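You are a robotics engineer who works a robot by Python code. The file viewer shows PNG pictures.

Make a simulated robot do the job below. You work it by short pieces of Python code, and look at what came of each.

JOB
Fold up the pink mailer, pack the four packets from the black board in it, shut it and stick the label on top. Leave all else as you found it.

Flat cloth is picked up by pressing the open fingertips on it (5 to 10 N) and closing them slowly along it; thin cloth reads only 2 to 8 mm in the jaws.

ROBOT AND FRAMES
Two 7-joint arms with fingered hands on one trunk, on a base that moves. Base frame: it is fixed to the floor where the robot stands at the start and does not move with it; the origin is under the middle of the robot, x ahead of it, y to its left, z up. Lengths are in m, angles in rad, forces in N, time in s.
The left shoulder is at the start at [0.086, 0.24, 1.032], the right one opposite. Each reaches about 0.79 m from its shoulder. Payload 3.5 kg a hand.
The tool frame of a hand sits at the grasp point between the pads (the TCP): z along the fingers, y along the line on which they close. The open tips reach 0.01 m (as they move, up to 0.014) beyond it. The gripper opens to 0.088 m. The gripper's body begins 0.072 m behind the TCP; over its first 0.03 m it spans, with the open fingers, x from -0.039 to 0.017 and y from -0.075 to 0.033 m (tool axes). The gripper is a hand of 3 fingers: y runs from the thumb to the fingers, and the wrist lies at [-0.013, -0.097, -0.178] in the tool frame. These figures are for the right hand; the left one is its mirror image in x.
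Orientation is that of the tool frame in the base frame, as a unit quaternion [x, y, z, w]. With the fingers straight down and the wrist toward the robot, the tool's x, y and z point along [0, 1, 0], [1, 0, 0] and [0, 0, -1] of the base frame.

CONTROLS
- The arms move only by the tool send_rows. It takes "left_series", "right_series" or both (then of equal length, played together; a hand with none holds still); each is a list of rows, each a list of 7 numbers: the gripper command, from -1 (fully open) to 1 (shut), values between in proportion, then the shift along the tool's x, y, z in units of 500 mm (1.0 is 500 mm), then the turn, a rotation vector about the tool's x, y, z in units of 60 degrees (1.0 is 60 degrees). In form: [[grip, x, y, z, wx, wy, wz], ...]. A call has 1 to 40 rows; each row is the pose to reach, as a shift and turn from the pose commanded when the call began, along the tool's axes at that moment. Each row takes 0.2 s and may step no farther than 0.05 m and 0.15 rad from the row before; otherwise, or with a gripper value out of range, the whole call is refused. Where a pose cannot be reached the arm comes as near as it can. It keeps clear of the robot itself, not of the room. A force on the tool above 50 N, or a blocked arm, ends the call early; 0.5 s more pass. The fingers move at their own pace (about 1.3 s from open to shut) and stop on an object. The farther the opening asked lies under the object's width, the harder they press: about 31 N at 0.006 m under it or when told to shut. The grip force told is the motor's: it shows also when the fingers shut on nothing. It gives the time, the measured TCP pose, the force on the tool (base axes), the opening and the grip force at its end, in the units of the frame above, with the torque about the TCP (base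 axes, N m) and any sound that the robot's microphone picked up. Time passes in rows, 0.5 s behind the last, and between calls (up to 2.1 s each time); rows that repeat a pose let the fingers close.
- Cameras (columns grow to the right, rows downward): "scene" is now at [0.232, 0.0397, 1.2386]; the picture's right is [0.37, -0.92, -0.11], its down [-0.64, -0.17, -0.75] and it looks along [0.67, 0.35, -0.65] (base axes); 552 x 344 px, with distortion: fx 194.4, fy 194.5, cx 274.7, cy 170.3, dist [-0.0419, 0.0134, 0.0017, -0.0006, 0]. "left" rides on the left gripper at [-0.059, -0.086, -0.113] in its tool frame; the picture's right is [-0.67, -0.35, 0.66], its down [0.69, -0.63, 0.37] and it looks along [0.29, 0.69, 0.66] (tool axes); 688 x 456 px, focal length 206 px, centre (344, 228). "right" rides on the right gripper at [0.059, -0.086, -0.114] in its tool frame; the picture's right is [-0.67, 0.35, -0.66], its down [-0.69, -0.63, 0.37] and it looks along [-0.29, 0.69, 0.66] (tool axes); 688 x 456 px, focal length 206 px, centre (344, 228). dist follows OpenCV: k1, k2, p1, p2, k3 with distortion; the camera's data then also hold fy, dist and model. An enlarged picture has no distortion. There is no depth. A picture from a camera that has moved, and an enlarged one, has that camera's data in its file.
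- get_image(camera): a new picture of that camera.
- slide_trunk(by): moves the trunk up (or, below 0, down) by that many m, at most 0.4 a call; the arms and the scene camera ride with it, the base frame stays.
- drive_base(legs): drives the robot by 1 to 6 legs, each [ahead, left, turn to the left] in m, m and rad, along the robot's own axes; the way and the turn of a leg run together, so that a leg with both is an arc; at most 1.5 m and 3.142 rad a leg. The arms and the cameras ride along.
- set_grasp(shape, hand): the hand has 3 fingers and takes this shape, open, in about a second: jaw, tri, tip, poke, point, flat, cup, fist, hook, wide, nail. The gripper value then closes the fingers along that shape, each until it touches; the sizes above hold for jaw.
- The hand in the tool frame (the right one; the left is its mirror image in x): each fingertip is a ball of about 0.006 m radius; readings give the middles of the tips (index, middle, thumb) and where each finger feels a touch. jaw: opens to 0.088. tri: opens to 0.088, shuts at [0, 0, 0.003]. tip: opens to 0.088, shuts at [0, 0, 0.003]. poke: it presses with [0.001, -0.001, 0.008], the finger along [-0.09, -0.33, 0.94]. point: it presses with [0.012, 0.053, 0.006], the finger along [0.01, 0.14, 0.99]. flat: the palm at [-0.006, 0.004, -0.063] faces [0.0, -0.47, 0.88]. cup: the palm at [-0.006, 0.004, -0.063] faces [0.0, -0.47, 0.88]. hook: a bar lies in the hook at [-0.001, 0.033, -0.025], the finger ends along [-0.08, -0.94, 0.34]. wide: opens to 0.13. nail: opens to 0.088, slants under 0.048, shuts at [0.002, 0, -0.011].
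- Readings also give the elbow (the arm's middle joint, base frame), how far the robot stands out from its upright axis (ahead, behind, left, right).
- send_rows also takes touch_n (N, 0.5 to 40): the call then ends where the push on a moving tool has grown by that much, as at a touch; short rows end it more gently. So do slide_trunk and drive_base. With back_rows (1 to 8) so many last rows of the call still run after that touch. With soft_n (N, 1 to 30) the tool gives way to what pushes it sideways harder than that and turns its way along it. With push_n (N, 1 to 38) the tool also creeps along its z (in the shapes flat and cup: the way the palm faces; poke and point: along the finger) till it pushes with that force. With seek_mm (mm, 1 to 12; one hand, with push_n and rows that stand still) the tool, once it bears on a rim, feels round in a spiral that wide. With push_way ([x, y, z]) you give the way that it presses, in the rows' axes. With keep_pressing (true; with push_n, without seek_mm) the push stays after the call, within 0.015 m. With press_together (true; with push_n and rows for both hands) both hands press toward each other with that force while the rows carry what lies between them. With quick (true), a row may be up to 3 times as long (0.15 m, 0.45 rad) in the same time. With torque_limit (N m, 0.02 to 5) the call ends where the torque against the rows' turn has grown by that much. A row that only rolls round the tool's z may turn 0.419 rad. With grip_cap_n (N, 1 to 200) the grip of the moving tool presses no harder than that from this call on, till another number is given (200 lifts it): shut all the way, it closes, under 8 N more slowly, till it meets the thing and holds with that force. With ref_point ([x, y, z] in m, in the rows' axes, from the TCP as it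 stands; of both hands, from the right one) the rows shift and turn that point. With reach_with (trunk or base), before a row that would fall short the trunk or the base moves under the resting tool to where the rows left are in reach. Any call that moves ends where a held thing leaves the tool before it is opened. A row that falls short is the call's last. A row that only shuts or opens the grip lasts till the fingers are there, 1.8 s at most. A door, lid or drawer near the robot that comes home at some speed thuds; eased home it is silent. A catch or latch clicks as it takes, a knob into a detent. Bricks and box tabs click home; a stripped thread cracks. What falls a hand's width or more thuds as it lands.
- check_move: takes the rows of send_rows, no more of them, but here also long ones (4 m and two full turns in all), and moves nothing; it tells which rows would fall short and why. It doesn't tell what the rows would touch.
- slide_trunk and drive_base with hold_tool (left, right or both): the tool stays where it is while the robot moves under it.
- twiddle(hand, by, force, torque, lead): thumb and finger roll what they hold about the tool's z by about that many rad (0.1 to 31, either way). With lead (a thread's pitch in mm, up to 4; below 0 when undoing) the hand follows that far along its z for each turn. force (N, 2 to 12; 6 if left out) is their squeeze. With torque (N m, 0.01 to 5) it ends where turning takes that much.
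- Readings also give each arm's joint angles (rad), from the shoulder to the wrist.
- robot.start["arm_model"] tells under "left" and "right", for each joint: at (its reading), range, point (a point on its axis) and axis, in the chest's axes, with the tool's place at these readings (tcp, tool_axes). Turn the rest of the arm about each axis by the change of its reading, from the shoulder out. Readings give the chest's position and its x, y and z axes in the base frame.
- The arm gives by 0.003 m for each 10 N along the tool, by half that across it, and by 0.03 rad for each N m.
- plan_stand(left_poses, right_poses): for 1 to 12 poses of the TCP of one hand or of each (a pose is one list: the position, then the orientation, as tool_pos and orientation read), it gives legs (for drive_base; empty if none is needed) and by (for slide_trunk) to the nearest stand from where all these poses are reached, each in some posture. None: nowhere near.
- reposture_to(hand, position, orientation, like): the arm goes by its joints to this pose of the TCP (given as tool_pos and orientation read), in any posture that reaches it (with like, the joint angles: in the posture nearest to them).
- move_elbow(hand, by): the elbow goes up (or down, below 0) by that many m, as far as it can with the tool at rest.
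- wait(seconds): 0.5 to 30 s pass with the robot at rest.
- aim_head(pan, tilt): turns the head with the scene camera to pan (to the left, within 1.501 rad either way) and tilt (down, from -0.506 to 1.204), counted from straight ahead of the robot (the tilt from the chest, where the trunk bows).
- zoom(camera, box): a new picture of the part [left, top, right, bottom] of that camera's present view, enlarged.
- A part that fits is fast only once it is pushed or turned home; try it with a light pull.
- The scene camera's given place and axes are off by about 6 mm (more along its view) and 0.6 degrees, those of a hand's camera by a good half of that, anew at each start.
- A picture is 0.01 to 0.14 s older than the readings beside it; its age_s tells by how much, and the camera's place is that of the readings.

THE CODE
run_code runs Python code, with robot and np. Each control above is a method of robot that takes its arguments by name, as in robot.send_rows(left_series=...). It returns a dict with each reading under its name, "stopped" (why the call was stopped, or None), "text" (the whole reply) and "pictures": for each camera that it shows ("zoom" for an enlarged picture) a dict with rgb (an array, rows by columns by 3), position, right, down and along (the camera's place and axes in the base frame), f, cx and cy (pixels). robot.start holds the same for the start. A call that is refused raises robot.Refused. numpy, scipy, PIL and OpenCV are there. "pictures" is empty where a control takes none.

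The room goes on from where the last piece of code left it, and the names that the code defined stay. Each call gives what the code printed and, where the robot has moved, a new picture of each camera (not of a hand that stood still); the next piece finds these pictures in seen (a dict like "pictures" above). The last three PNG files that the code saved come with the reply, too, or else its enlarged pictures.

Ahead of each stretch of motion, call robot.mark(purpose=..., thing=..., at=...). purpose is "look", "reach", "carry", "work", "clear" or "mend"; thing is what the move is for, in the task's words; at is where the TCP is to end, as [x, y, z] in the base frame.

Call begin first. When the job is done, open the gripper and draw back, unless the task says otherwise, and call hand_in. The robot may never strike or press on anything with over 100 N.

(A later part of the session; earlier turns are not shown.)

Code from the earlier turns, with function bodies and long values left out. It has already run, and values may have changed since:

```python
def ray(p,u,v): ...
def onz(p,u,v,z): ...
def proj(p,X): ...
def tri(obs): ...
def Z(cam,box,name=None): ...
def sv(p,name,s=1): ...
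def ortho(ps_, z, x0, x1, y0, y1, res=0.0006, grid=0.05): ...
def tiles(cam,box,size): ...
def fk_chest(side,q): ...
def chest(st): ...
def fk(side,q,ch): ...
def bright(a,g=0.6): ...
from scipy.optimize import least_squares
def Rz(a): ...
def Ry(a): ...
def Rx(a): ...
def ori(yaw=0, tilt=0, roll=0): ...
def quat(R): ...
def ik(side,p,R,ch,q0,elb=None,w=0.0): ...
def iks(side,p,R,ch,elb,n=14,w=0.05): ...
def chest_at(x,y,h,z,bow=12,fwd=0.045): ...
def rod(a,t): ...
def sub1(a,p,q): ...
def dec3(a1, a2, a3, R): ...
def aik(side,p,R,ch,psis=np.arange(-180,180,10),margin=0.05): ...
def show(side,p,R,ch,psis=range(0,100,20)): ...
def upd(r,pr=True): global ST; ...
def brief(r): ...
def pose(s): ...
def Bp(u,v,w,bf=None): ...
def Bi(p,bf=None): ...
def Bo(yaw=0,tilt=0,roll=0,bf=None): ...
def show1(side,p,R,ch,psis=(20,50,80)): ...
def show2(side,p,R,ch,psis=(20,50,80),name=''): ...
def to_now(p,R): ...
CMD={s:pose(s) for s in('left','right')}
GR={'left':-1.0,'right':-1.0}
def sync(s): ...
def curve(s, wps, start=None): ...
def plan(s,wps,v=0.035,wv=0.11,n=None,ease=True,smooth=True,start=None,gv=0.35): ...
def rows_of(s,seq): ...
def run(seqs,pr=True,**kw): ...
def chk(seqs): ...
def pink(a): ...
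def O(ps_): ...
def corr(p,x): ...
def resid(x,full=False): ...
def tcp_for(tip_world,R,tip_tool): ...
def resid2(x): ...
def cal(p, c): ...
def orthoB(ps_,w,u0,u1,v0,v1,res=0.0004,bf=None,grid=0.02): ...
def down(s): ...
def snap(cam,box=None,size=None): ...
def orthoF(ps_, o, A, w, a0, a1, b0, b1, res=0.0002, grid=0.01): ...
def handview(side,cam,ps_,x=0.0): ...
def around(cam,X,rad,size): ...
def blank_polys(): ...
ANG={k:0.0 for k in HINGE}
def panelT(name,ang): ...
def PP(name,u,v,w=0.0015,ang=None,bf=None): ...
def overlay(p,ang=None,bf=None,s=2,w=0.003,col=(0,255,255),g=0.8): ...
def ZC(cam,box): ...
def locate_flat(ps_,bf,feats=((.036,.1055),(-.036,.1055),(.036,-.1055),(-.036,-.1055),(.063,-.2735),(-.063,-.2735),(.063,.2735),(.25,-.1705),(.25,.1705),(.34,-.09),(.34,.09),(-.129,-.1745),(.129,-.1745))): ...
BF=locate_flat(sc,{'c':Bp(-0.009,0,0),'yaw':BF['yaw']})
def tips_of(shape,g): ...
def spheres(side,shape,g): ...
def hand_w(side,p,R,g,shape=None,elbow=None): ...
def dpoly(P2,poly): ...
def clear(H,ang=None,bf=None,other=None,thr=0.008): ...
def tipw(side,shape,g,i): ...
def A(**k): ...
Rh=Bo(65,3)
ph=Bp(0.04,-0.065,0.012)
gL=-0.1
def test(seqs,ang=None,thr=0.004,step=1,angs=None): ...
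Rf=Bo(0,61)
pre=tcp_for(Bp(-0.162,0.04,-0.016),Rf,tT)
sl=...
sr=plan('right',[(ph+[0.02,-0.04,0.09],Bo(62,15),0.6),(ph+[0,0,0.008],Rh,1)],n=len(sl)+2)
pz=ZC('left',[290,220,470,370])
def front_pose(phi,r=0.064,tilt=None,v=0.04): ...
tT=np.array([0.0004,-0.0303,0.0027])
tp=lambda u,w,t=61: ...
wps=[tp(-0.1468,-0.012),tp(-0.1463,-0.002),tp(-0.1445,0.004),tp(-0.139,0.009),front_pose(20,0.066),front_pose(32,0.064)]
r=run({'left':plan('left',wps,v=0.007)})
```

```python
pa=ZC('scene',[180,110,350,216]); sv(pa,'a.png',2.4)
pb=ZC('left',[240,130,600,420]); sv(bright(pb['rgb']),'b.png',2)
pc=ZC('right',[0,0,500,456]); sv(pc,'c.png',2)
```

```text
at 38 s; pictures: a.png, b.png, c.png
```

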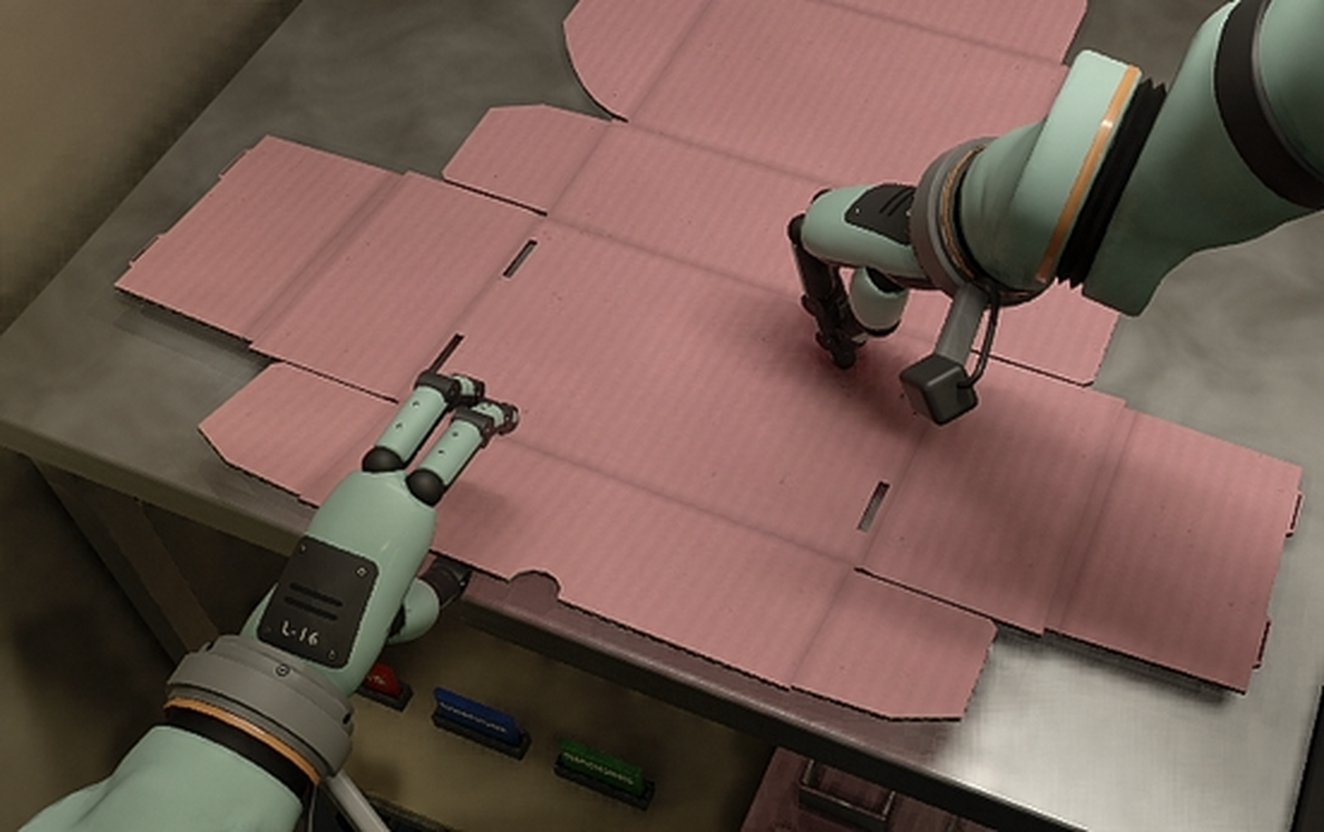

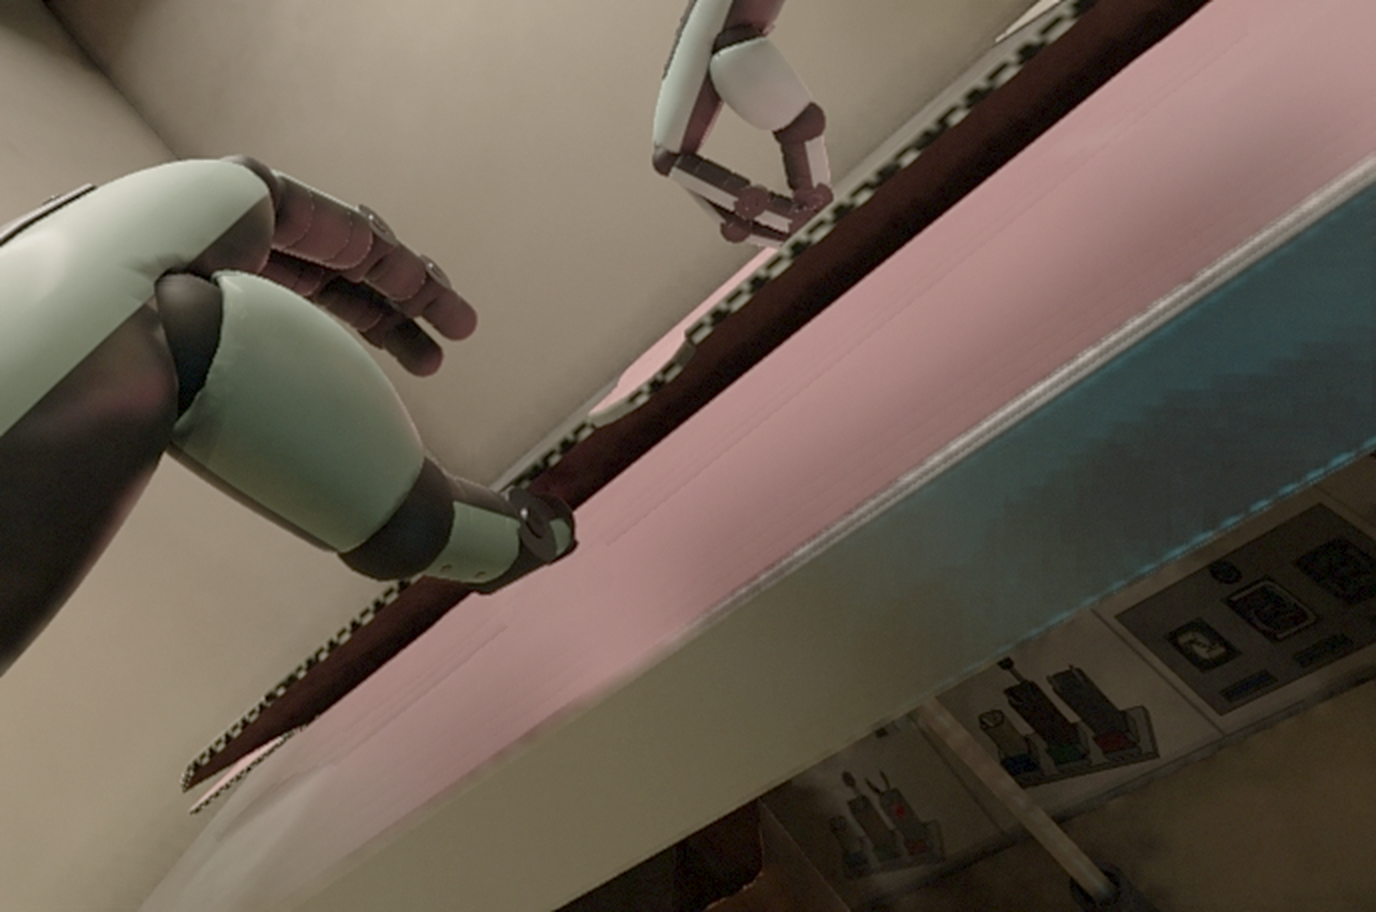

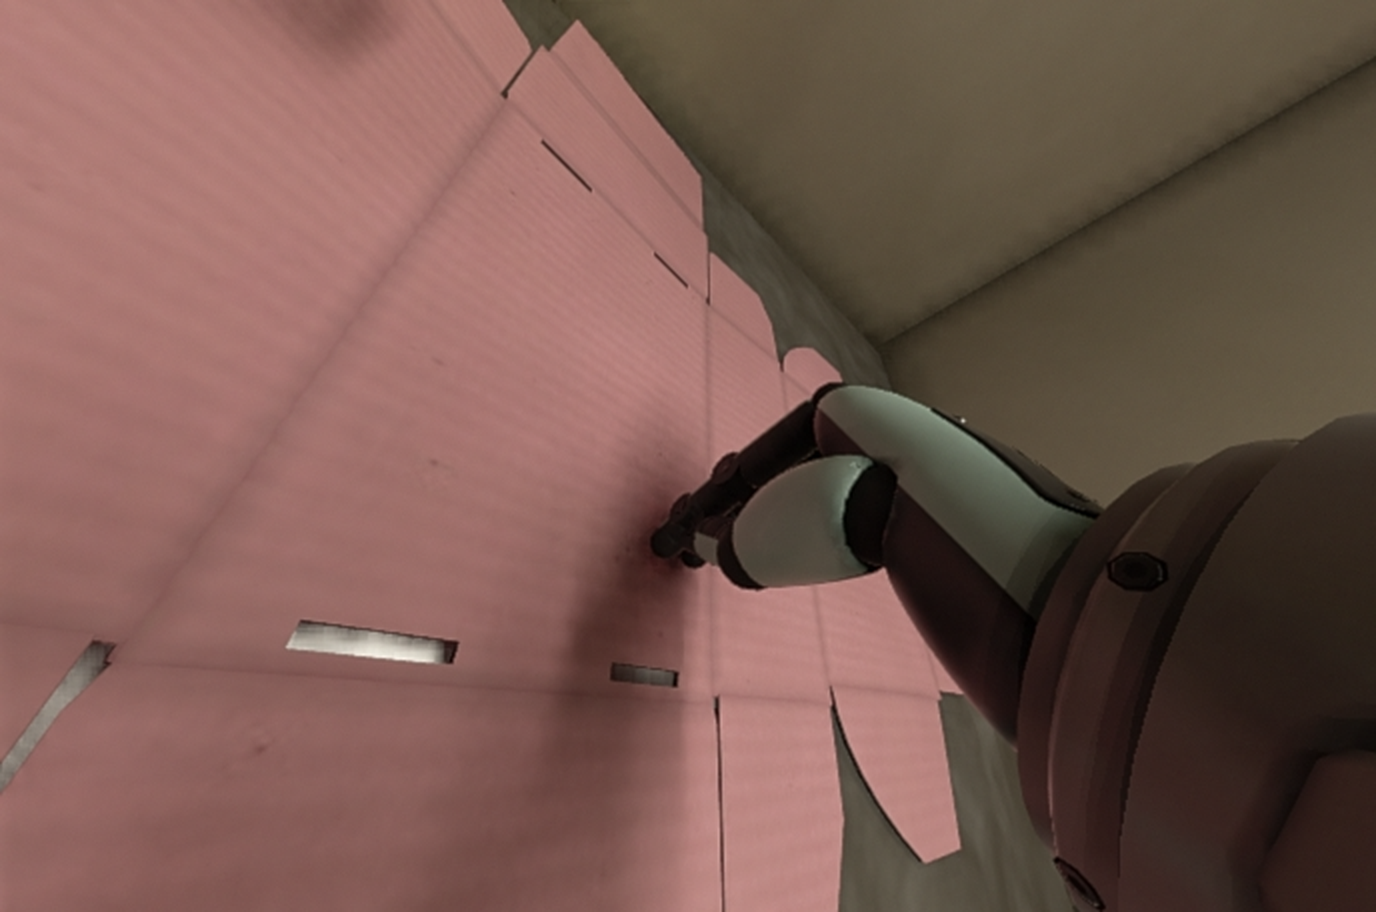

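```python
def BR(bf): return Rz(bf['yaw'])@Ry(bf.get('pitch',0))@Rx(bf.get('roll',0))
def Bp(u,v,w,bf=None):
    bf=bf or BF; return bf['c']+BR(bf)@np.array([u,v,w])
def Bi(p,bf=None):
    bf=bf or BF; return (np.array(p)-bf['c'])@BR(bf)
def fit(ob,names,ang=None,bf=None,pr=True):
    # ob: (picture, scale, panel,u,v,w, px,py)
    ang=dict(ang or ANG);bf=dict(bf or BF)
    def mk(x):
        a=dict(ang);b=dict(bf);b['c']=bf['c'].copy()
        for n,t in zip(names,x):
            if n in('x','y','z'): b['c']['xyz'.index(n)]+=t/1000
            elif n in('yaw','pitch','roll'): b[n]=bf.get(n,0)+t
            else: a[n]=ang[n]+t
        return a,b
    def f(x):
        a,b=mk(x);r=[]
        for p,s,k,u,v,w,px,py in ob:
            X=PP(k,u,v,w,a,b);d=np.linalg.norm(X-p['position'])
            r.append((proj(p,X)[0]-[(px+.5)/s-.5,(py+.5)/s-.5])/p['f']*d*1000)
        return np.r_[np.ravel(r),x*0.002]
    s=least_squares(f,np.zeros(len(names)),loss='soft_l1');a,b=mk(s.x)
    if pr: print({k:round(float(a[k]),1) for k in names if k in a},{k:np.round(v,4) for k,v in b.items()},'res mm',np.linalg.norm(s.fun[:2*len(ob)].reshape(-1,2),axis=1).round(1))
    return a,b
T=0.003
ob=[(pa,2.4,'inL',-.0635,.2735,T,116,286),(pa,2.4,'inL',.0635,.2735,T,268,136),(pa,2.4,'inR',-.0635,-.2735,T,1246,689),(pa,2.4,'inR',.0635,-.2735,T,1303,466),
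(pa,2.4,'base',-.069,-.1095,T,856,568),(pa,2.4,'base',.069,.1095,T,547,213),(pa,2.4,'earFL',-.129,.1745,T,199,428),(pa,2.4,'earFR',-.129,-.1745,T,962,717),(pa,2.4,'front',-.147,-.1095,T,790,687),(pa,2.4,'earBL',.129,.1745,T,491,107),
(pb,2,'earFL',-.129,.1745,T,180,772),(pc,2,'base',-.069,.1095,T,505,95),(pc,2,'base',-.069,-.1095,T,113,645),(pc,2,'base',.069,-.1095,T,716,698),(pc,2,'inL',-.0635,.2735,T,577,20),(pc,2,'dustR',.25,-.1705,T,960,849),(pc,2,'dustR',.205,-.1705,T,926,861),(pc,2,'lid',.1465,-.102,T,831,688)]
a_,b_=fit(ob,['x','y','z','yaw','pitch','roll','front','back','lid','outL','outR'])
```

```text
{'front': 12.3, 'back': 4.6, 'lid': -0.1, 'outL': -1.1, 'outR': 0.7} {'c': array([0.693, 0.337, 0.809]), 'yaw': np.float64(4.762), 'pitch': np.float64(4.9516), 'roll': np.float64(0.1716)} res mm [1.  0.6 1.5 0.8 1.7 0.6 2.  0.9 0.1 1.4 1.  0.2 2.3 1.9 2.8 0.2 2.6 2. ]
at 38 s; pictures: none, as the robot has not moved
```

```python
sync('right'); p_,R_=CMD['right']; g_=p_+Rz(BF['yaw'])@np.array([-0.024,0,0])
robot.mark(purpose='work',thing='pink mailer (hold its base down)',at=g_.tolist())
r=run({'right':plan('right',[(g_,R_)],v=0.008)+[(g_,R_,1)]*3},push_n=18,push_way=down('right'),keep_pressing=True)
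print(r['right_fingertips'])
robot.mark(purpose='work',thing='front wall of the pink mailer',at=front_pose(115)[0].tolist())
r=run({'left':plan('left',[front_pose(a) for a in(45,60,75)],v=0.009)+[(*front_pose(75),gL)]*2})
sv(overlay(ZC('scene',[180,110,340,210]),A(front=75),s=2.4),'a.png')
```

```text
t 39.6 stopped: None
  left [0.5737, 0.3647, 0.8522] F [-2.9, 1.7, -3.5] M [0.04, 0.0, -0.01] w 0.0484 0.0 elb [0.085, 0.3738, 0.8839] q [0.01, 0.43, -0.49, 1.97, -0.88, -0.25, 1.31]
  right [0.7192, 0.2756, 0.8115] F [5.8, 0.1, 16.7] M [-0.03, -0.04, 0.02] w 0.0002 30.8 elb [0.6638, -0.0054, 1.2097] q [1.79, 0.51, -2.27, 1.49, 0.29, -0.26, 2.04]
  | left_mean force: [-3.06, 0.77, -3.7]
  | left_touch: [-, -, [-0.0002, -0.0287, -0.0031]]
  | right_mean force: [7.32, 0.42, 16.34]
  | right_still pressing with: 18
  | right_touch: [-, [-0.0062, 0.0008, 0.0032], -]
  | right joints allow a turn about the tool's z of: [2.269, -1.396]
[[0.0049, -0.0048, -0.0003], [-0.0089, 0.0015, 0.0014], [-0.0007, 0.0063, -0.0006]]
t 41.7 stopped: None
  left [0.6139, 0.3673, 0.8809] F [-3.1, 0.1, -3.7] M [0.0, 0.02, 0.01] w 0.0476 0.1 elb [0.1514, 0.4658, 0.9261] q [0.34, 0.65, -0.7, 2.04, -0.24, -0.72, 1.25]
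  right [0.7186, 0.2741, 0.8104] F [6.7, -0.2, 16.1] M [-0.04, -0.1, 0.0] w 0.0002 31.0 elb [0.6632, -0.0103, 1.2084] q [1.79, 0.51, -2.27, 1.48, 0.29, -0.26, 2.04]
  | left_mean force: [-3.0, 0.35, -3.45]
  | left_touch: [-, -, [0.0001, -0.0273, 0.0037]]
  | right_mean force: [6.19, 0.23, 16.6]
  | right_still pressing with: 18
  | right_touch: [-, [-0.0059, 0.001, 0.0028], -]
  | left joints allow a turn about the tool's z of: [4.014, -1.047]
  !! off left [-0.002 -0.    -0.004] 0.012
at 42 s; pictures: scene, right, left, a.png
```

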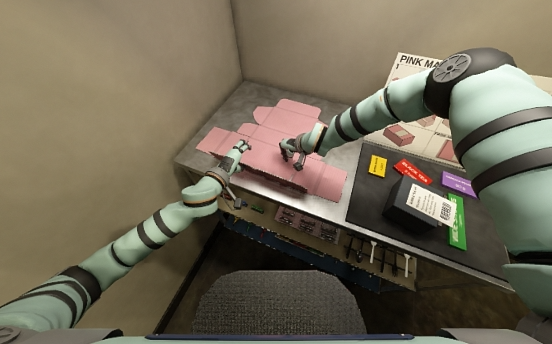

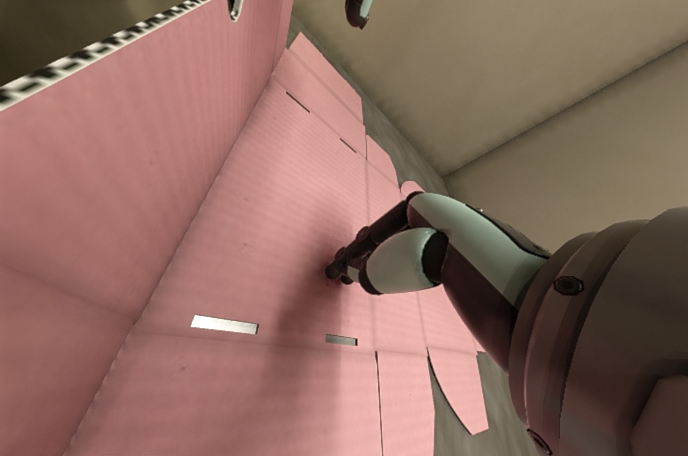

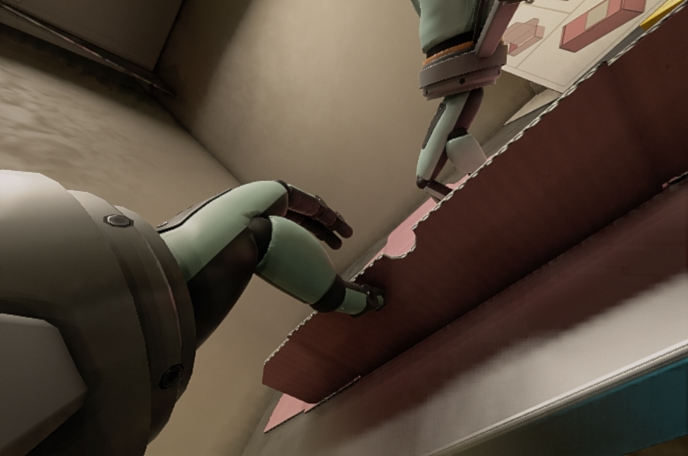

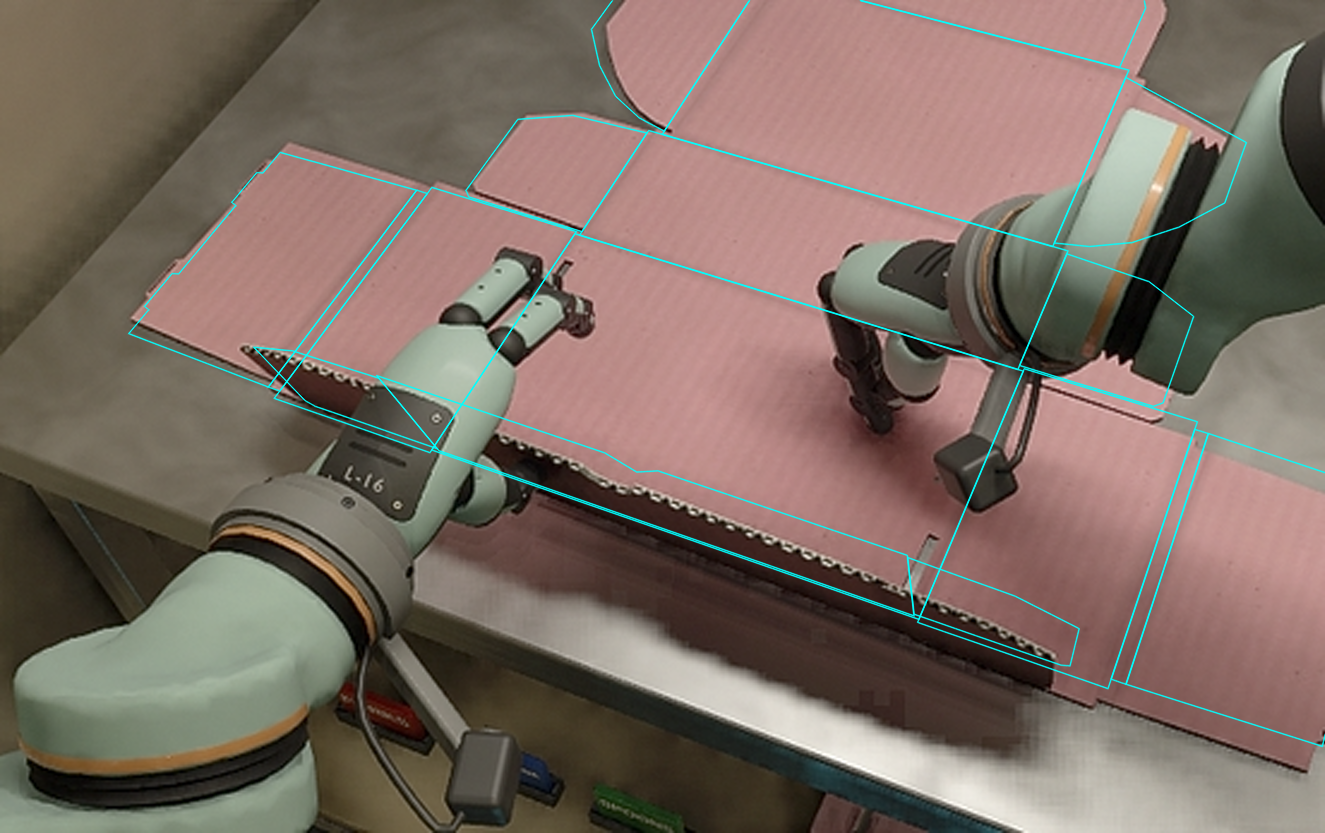

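```python
pa=ZC('scene',[180,85,365,220]); sv(pa,'a.png',2.4)
pb=cal(seen['left'],'left'); sv(bright(pb['rgb']),'b.png',2)
pc=cal(seen['right'],'right'); sv(pc,'c.png',2)
```

```text
at 42 s; pictures: a.png, b.png, c.png
```

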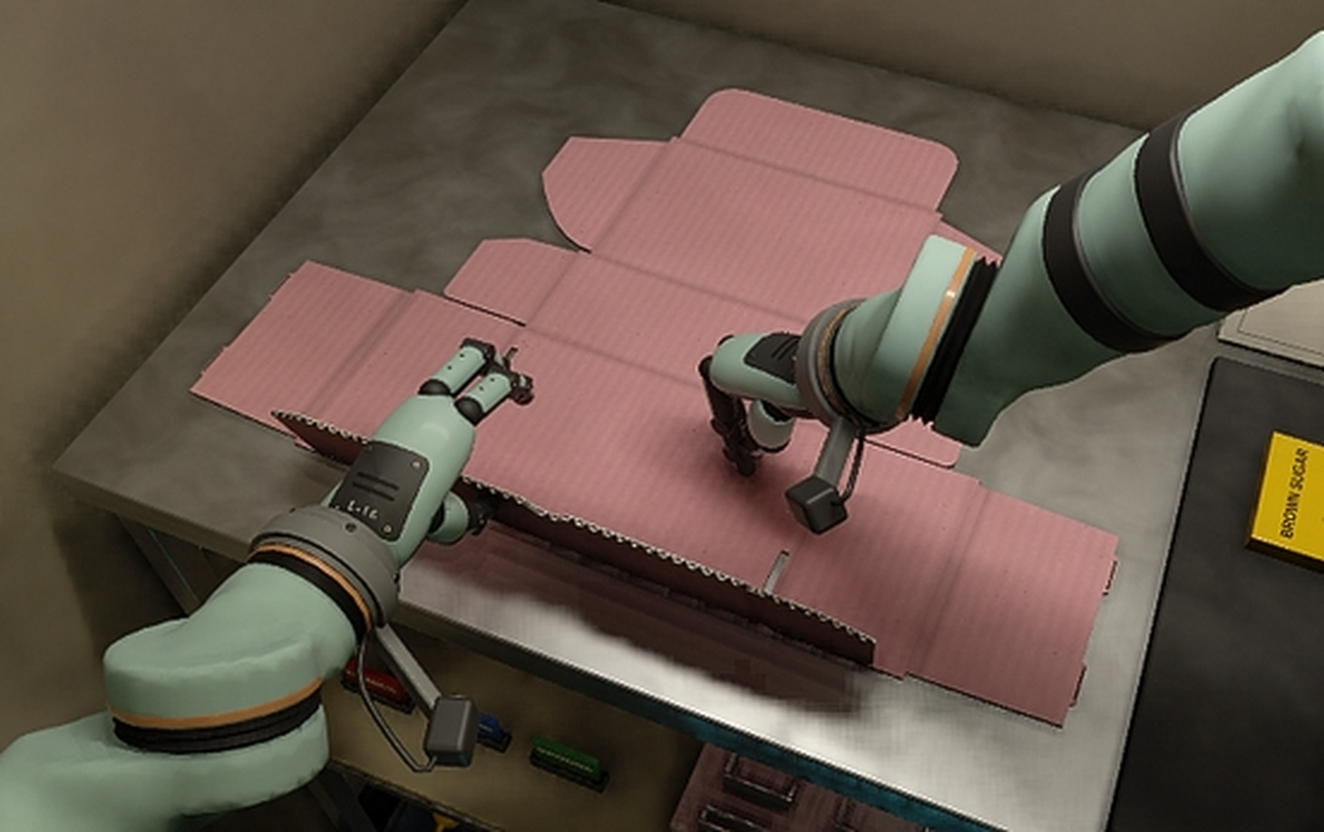

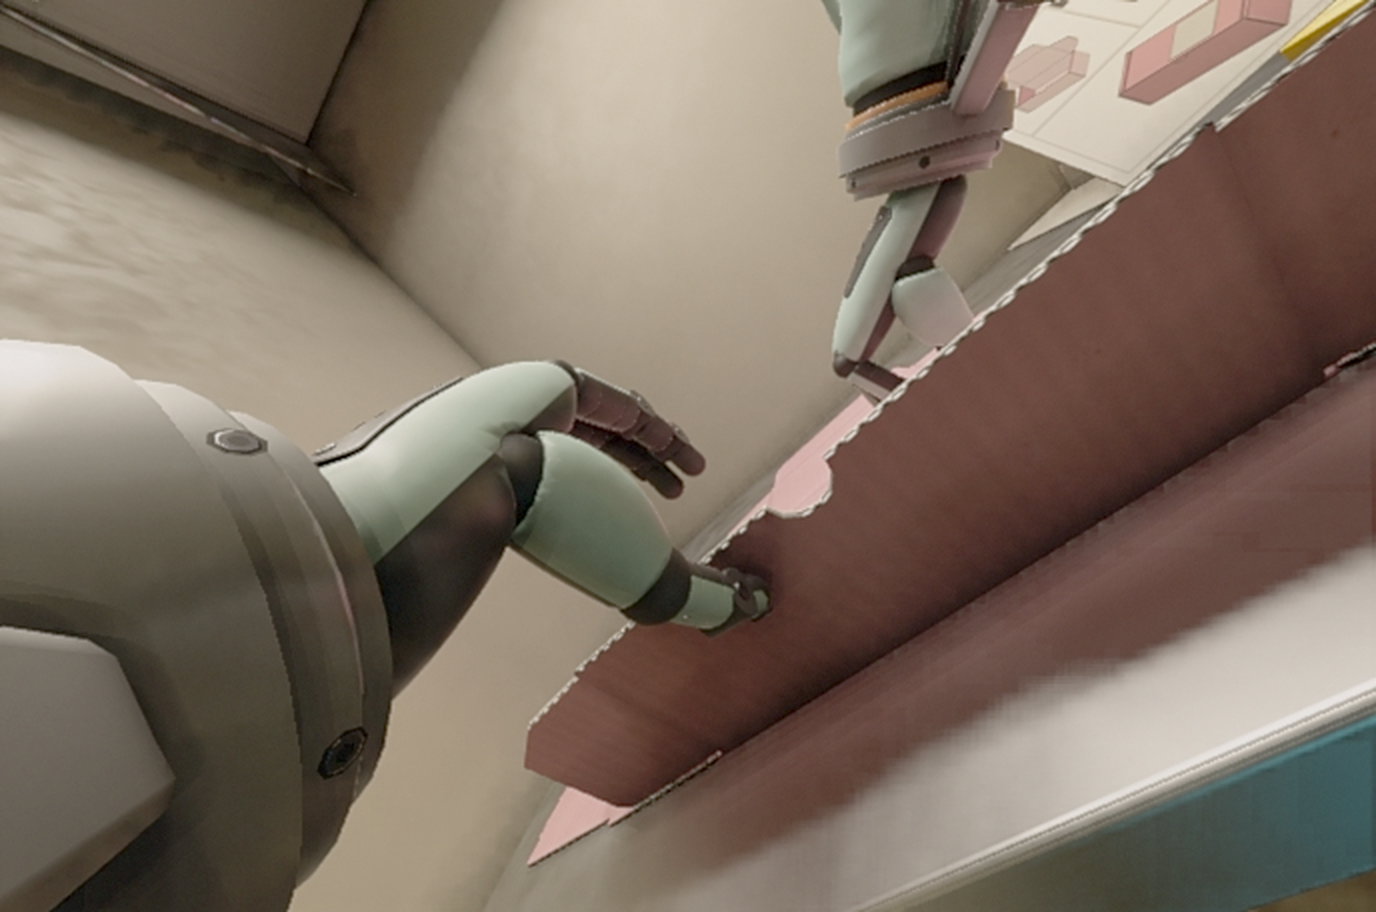

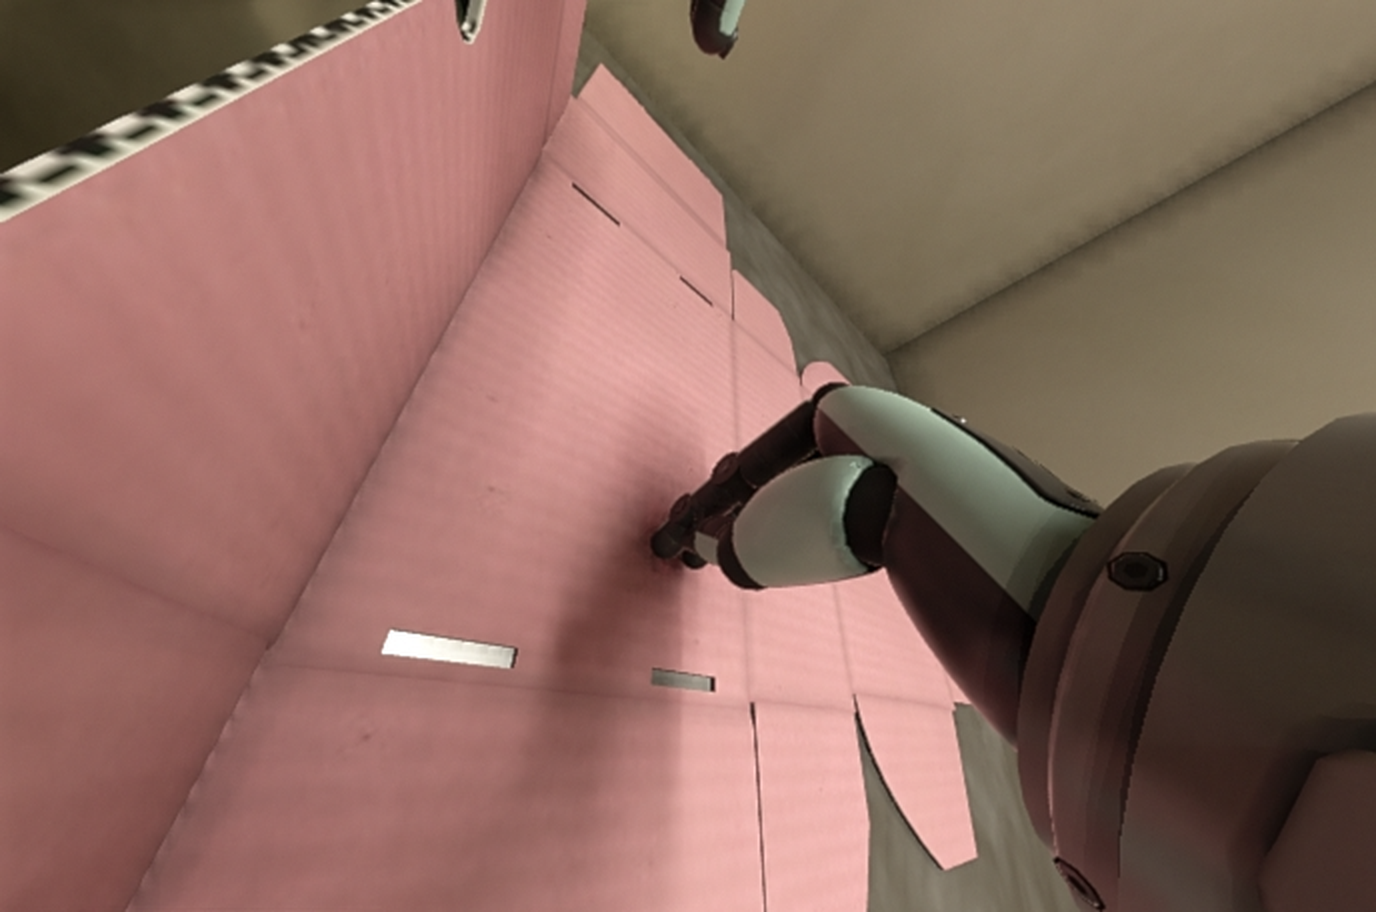

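```python
ob=[(pa,2.4,'inL',-.0635,.2735,T,191,389),(pa,2.4,'inL',.0635,.2735,T,308,261),(pa,2.4,'inR',-.0635,-.2735,T,1061,724),(pa,2.4,'inR',.0635,-.2735,T,1118,538),
(pa,2.4,'base',.069,.1095,T,526,324),(pa,2.4,'earBL',.129,.1745,T,485,240),(pa,2.4,'dustL',.25,.1705,T,571,137),(pa,2.4,'lid',.28,-.102,T,941,212),
(pb,2,'earFL',-.129,.1745,0,526,765),(pb,2,'front',-.147,-.1095,0,1215,128),(pb,2,'front',-.147,.011,0,772,513),(pb,2,'front',-.147,-.011,0,830,465),(pb,2,'inL',-.0635,.2735,T,528,863),
(pc,2,'base',.069,-.1095,T,753,704),(pc,2,'inL',-.0635,.2735,T,601,64),(pc,2,'dustR',.25,-.1705,T,976,857),(pc,2,'lid',.1465,-.102,T,854,696),(pc,2,'base',-.036,-.1055,T,451,650)]
a_,b_=fit(ob,['x','y','z','yaw','pitch','roll','front','back','outL','outR'],A(front=65))
BF={'c':np.array([*b_['c'][:2],0.8]),'yaw':b_['yaw']}
print(Bi(pose('right')[0]),Bi(pose('left')[0]+pose('left')[1]@tT))
sq=plan('left',[front_pose(a) for a in(85,100,118)],v=0.009)
test({'left':sq},angs=[A(front=a) for a in np.linspace(70,115,len(sq))]); print(clear(hand_w('right',*CMD['right'],1),A(front=135)))
```

```text
{'front': 71.9, 'back': -0.3, 'outL': 0.4, 'outR': -0.2} {'c': array([0.69 , 0.337, 0.8  ]), 'yaw': np.float64(3.7105), 'pitch': np.float64(-0.3114), 'roll': np.float64(0.0667)} res mm [0.6 2.1 1.5 0.5 1.8 0.6 0.3 1.7 0.9 0.1 1.5 2.  1.2 1.3 2.7 0.5 0.9 4.6]
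[ 0.024 -0.064  0.01 ] [-0.094  0.035  0.058]
near: {'l:thumb2-front': (-7, 0)}
{'index2-base': 0, 'middle2-base': 0, 'thumb2-base': -1, 'index2-table': 3, 'middle2-table': 3, 'thumb2-table': 2}
at 42 s; pictures: none, as the robot has not moved
```

```python
r=run({'left':sq+[sq[-1]]*2})
pa=ZC('scene',[200,130,330,211]); sv(overlay(pa,A(front=115),s=2.4),'a.png')
sv(overlay(cal(r['pictures']['right'],'right') if 'right' in r['pictures'] else snap('right')[0],A(front=115)),'b.png')
r=run({'left':plan('left',[front_pose(a) for a in(100,80)],v=0.012)})
pa=ZC('scene',[200,130,330,211]); sv(overlay(pa,A(front=90),s=2.4),'c.png')
```

```text
t 43.9 stopped: None
  left [0.6625, 0.3747, 0.8774] F [-3.3, -2.0, -0.1] M [-0.05, 0.08, 0.01] w 0.0468 0.0 elb [0.223, 0.4971, 0.9609] q [0.62, 0.68, -0.8, 1.88, 0.17, -0.84, 1.18]
  right [0.7184, 0.2745, 0.8104] F [6.2, 3.3, 18.6] M [-0.03, -0.06, 0.04] w 0.0002 31.3 elb [0.6639, -0.0093, 1.2026] q [1.79, 0.51, -2.27, 1.48, 0.29, -0.26, 2.04]
  | left_mean force: [-3.59, -1.15, -0.16]
  | left_touch: [-, -, [0.0, -0.028, 0.0059]]
  | right_mean force: [6.55, 3.45, 18.75]
  | right_still pressing with: 18
  | right_touch: [-, [-0.0062, 0.0008, 0.0035], -]
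  | left joints allow a turn about the tool's z of: [5.236, -1.222]
  !! off left [-0.003  0.    -0.004] 0.017
t 46.3 stopped: None
  left [0.6198, 0.3714, 0.8835] F [-1.1, 1.3, -0.9] M [-0.02, 0.01, 0.01] w 0.048 0.0 elb [0.1594, 0.4761, 0.9362] q [0.38, 0.69, -0.71, 2.02, -0.16, -0.7, 1.23]
  right [0.7183, 0.2745, 0.8104] F [7.3, 2.6, 18.4] M [-0.03, -0.05, 0.04] w 0.0002 31.1 elb [0.6639, -0.0093, 1.2026] q [1.79, 0.51, -2.27, 1.48, 0.29, -0.26, 2.04]
  | left_touch: [-, -, [-0.0002, -0.027, 0.0058]]
  | right_still pressing with: 18
  | right_touch: [-, [-0.0065, 0.001, 0.0031], -]
  | left joints allow a turn about the tool's z of: [4.189, -1.047]
at 46 s; pictures: scene, left, a.png, b.png, c.png
```

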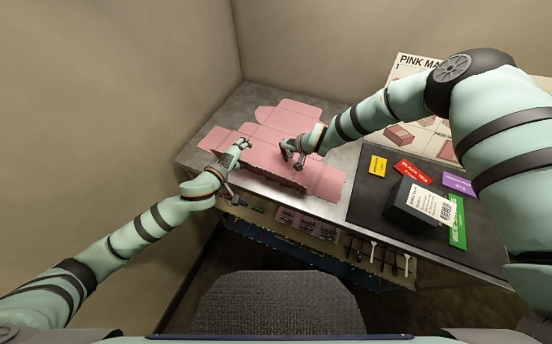

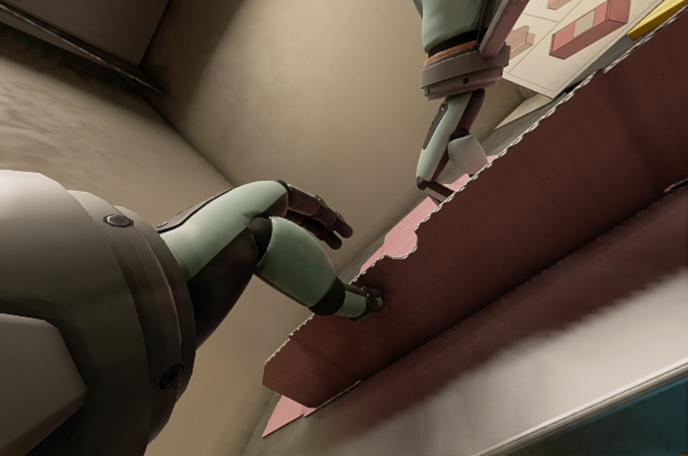

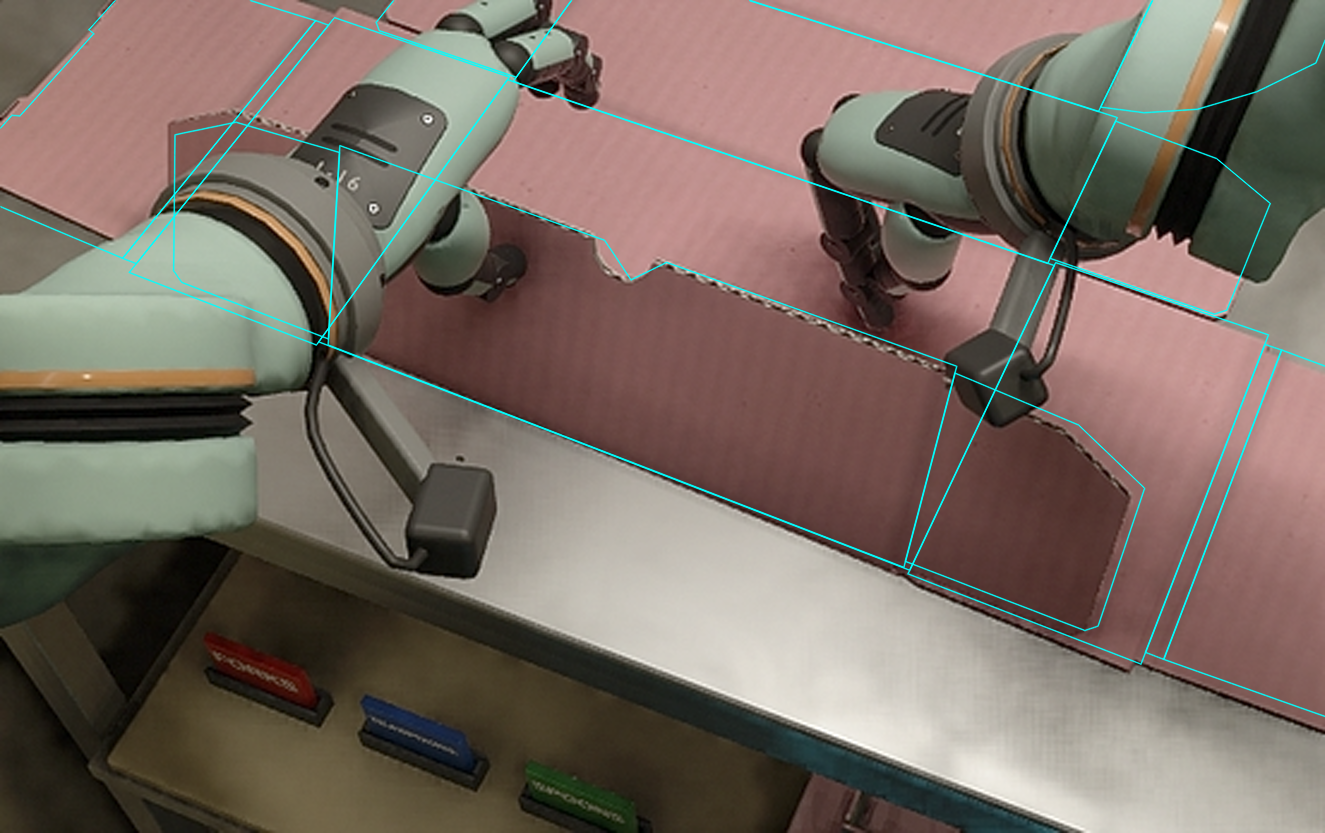

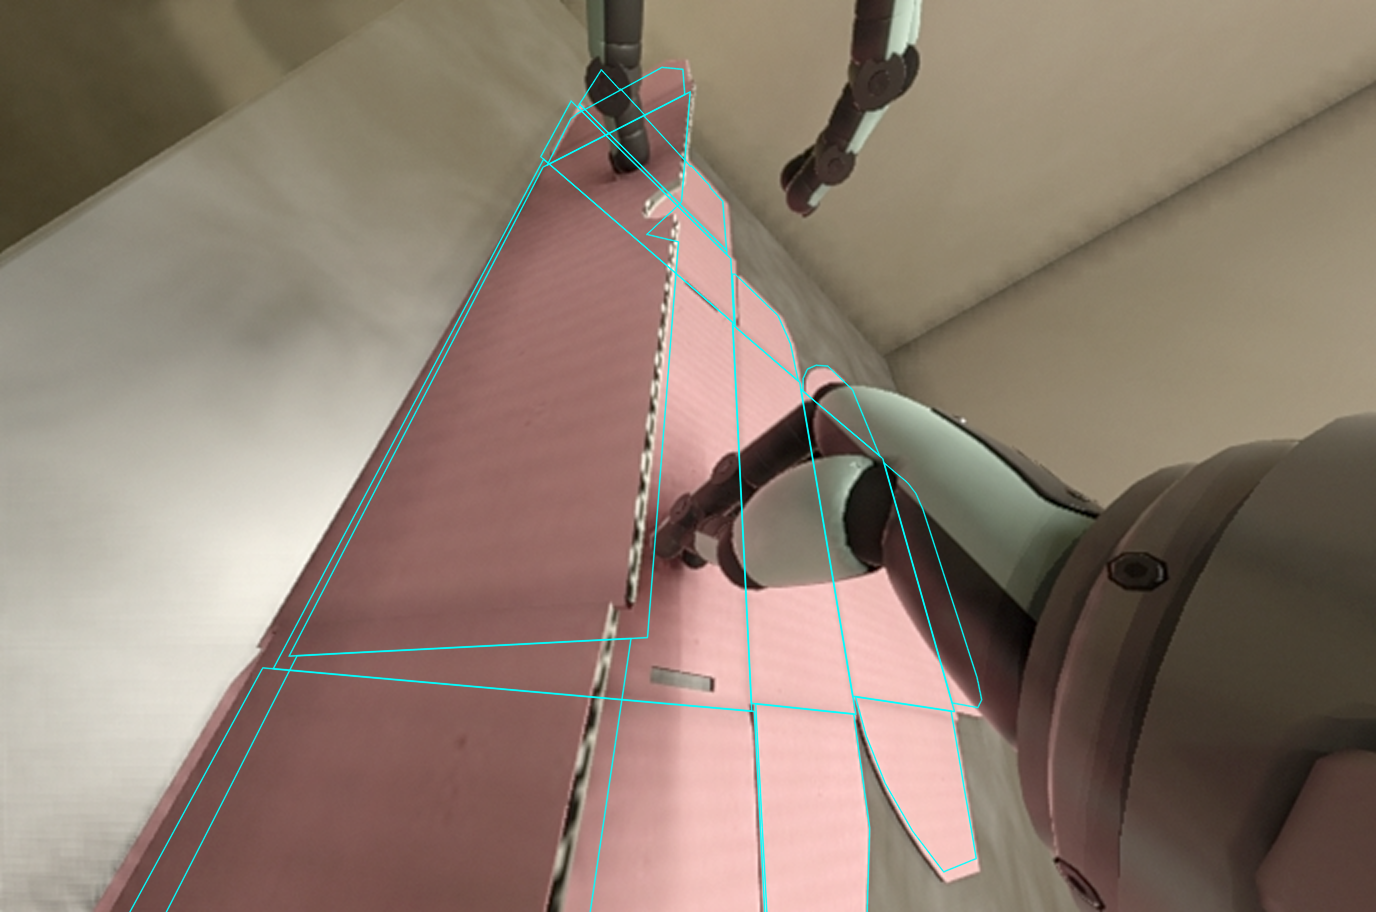

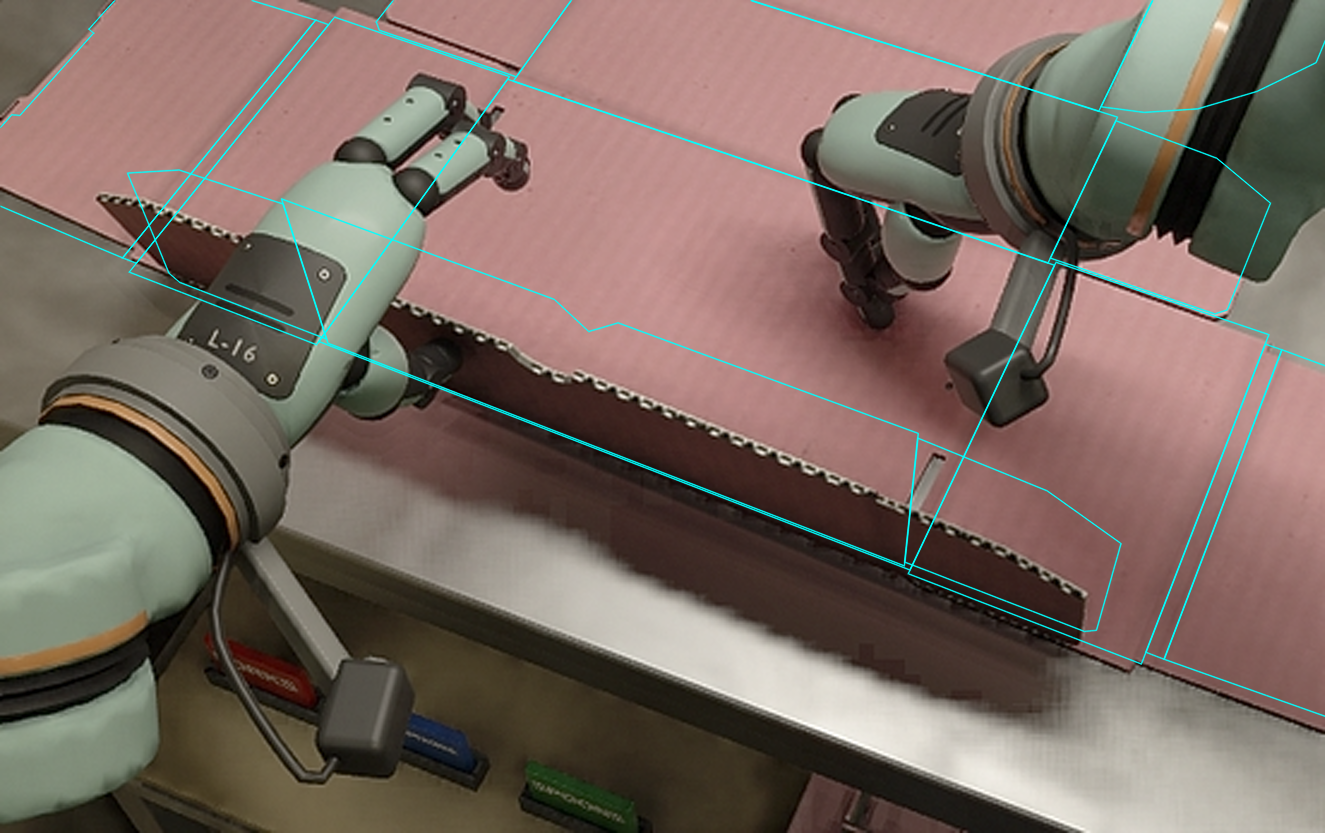

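```python
r=upd(robot.wait(seconds=1.0))
r=run({'left':plan('left',[front_pose(a) for a in(66,52)],v=0.012)+[(*front_pose(52),gL)]*2})
pa=ZC('scene',[200,130,330,211]); sv(pa,'a.png',2.4)
pc=snap('right')[0]; sv(pc,'c.png',2)
```

```text
t 47.3 stopped: None
  left [0.6195, 0.3713, 0.8838] F [-1.9, -0.5, -0.3] M [-0.02, 0.03, -0.03] w 0.0491 0.1 elb [0.1605, 0.477, 0.9364] q [0.38, 0.69, -0.71, 2.02, -0.16, -0.7, 1.23]
  right [0.7183, 0.2745, 0.8104] F [6.6, 2.5, 17.8] M [0.01, -0.09, 0.05] w 0.0002 30.8 elb [0.6639, -0.0093, 1.2026] q [1.79, 0.51, -2.27, 1.48, 0.29, -0.26, 2.04]
  | left_mean force: [-1.26, 0.77, 0.02]
  | left_touch: [-, -, [0.0, -0.0278, 0.005]]
  | right_mean force: [6.39, 2.91, 18.34]
  | right_still pressing with: 18
  | right_touch: [-, [-0.0065, 0.0008, 0.0026], -]
t 48.7 stopped: None
  left [0.5912, 0.3697, 0.87] F [0.8, 0.7, -0.1] M [0.01, 0.0, -0.02] w 0.0478 0.0 elb [0.1166, 0.4446, 0.9103] q [0.19, 0.62, -0.62, 2.02, -0.51, -0.48, 1.29]
  right [0.7182, 0.2745, 0.8104] F [5.7, 2.8, 19.1] M [0.0, -0.07, 0.04] w 0.0002 30.7 elb [0.6639, -0.0093, 1.2026] q [1.79, 0.51, -2.27, 1.49, 0.29, -0.26, 2.04]
  | left_mean force: [0.13, -0.09, 0.19]
  | right_mean force: [6.33, 3.13, 18.12]
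  | right_still pressing with: 18
  | right_touch: [-, [-0.0057, 0.0004, 0.0021], -]
  | left joints allow a turn about the tool's z of: [4.712, -1.047]
at 49 s; pictures: scene, left, a.png, c.png
```

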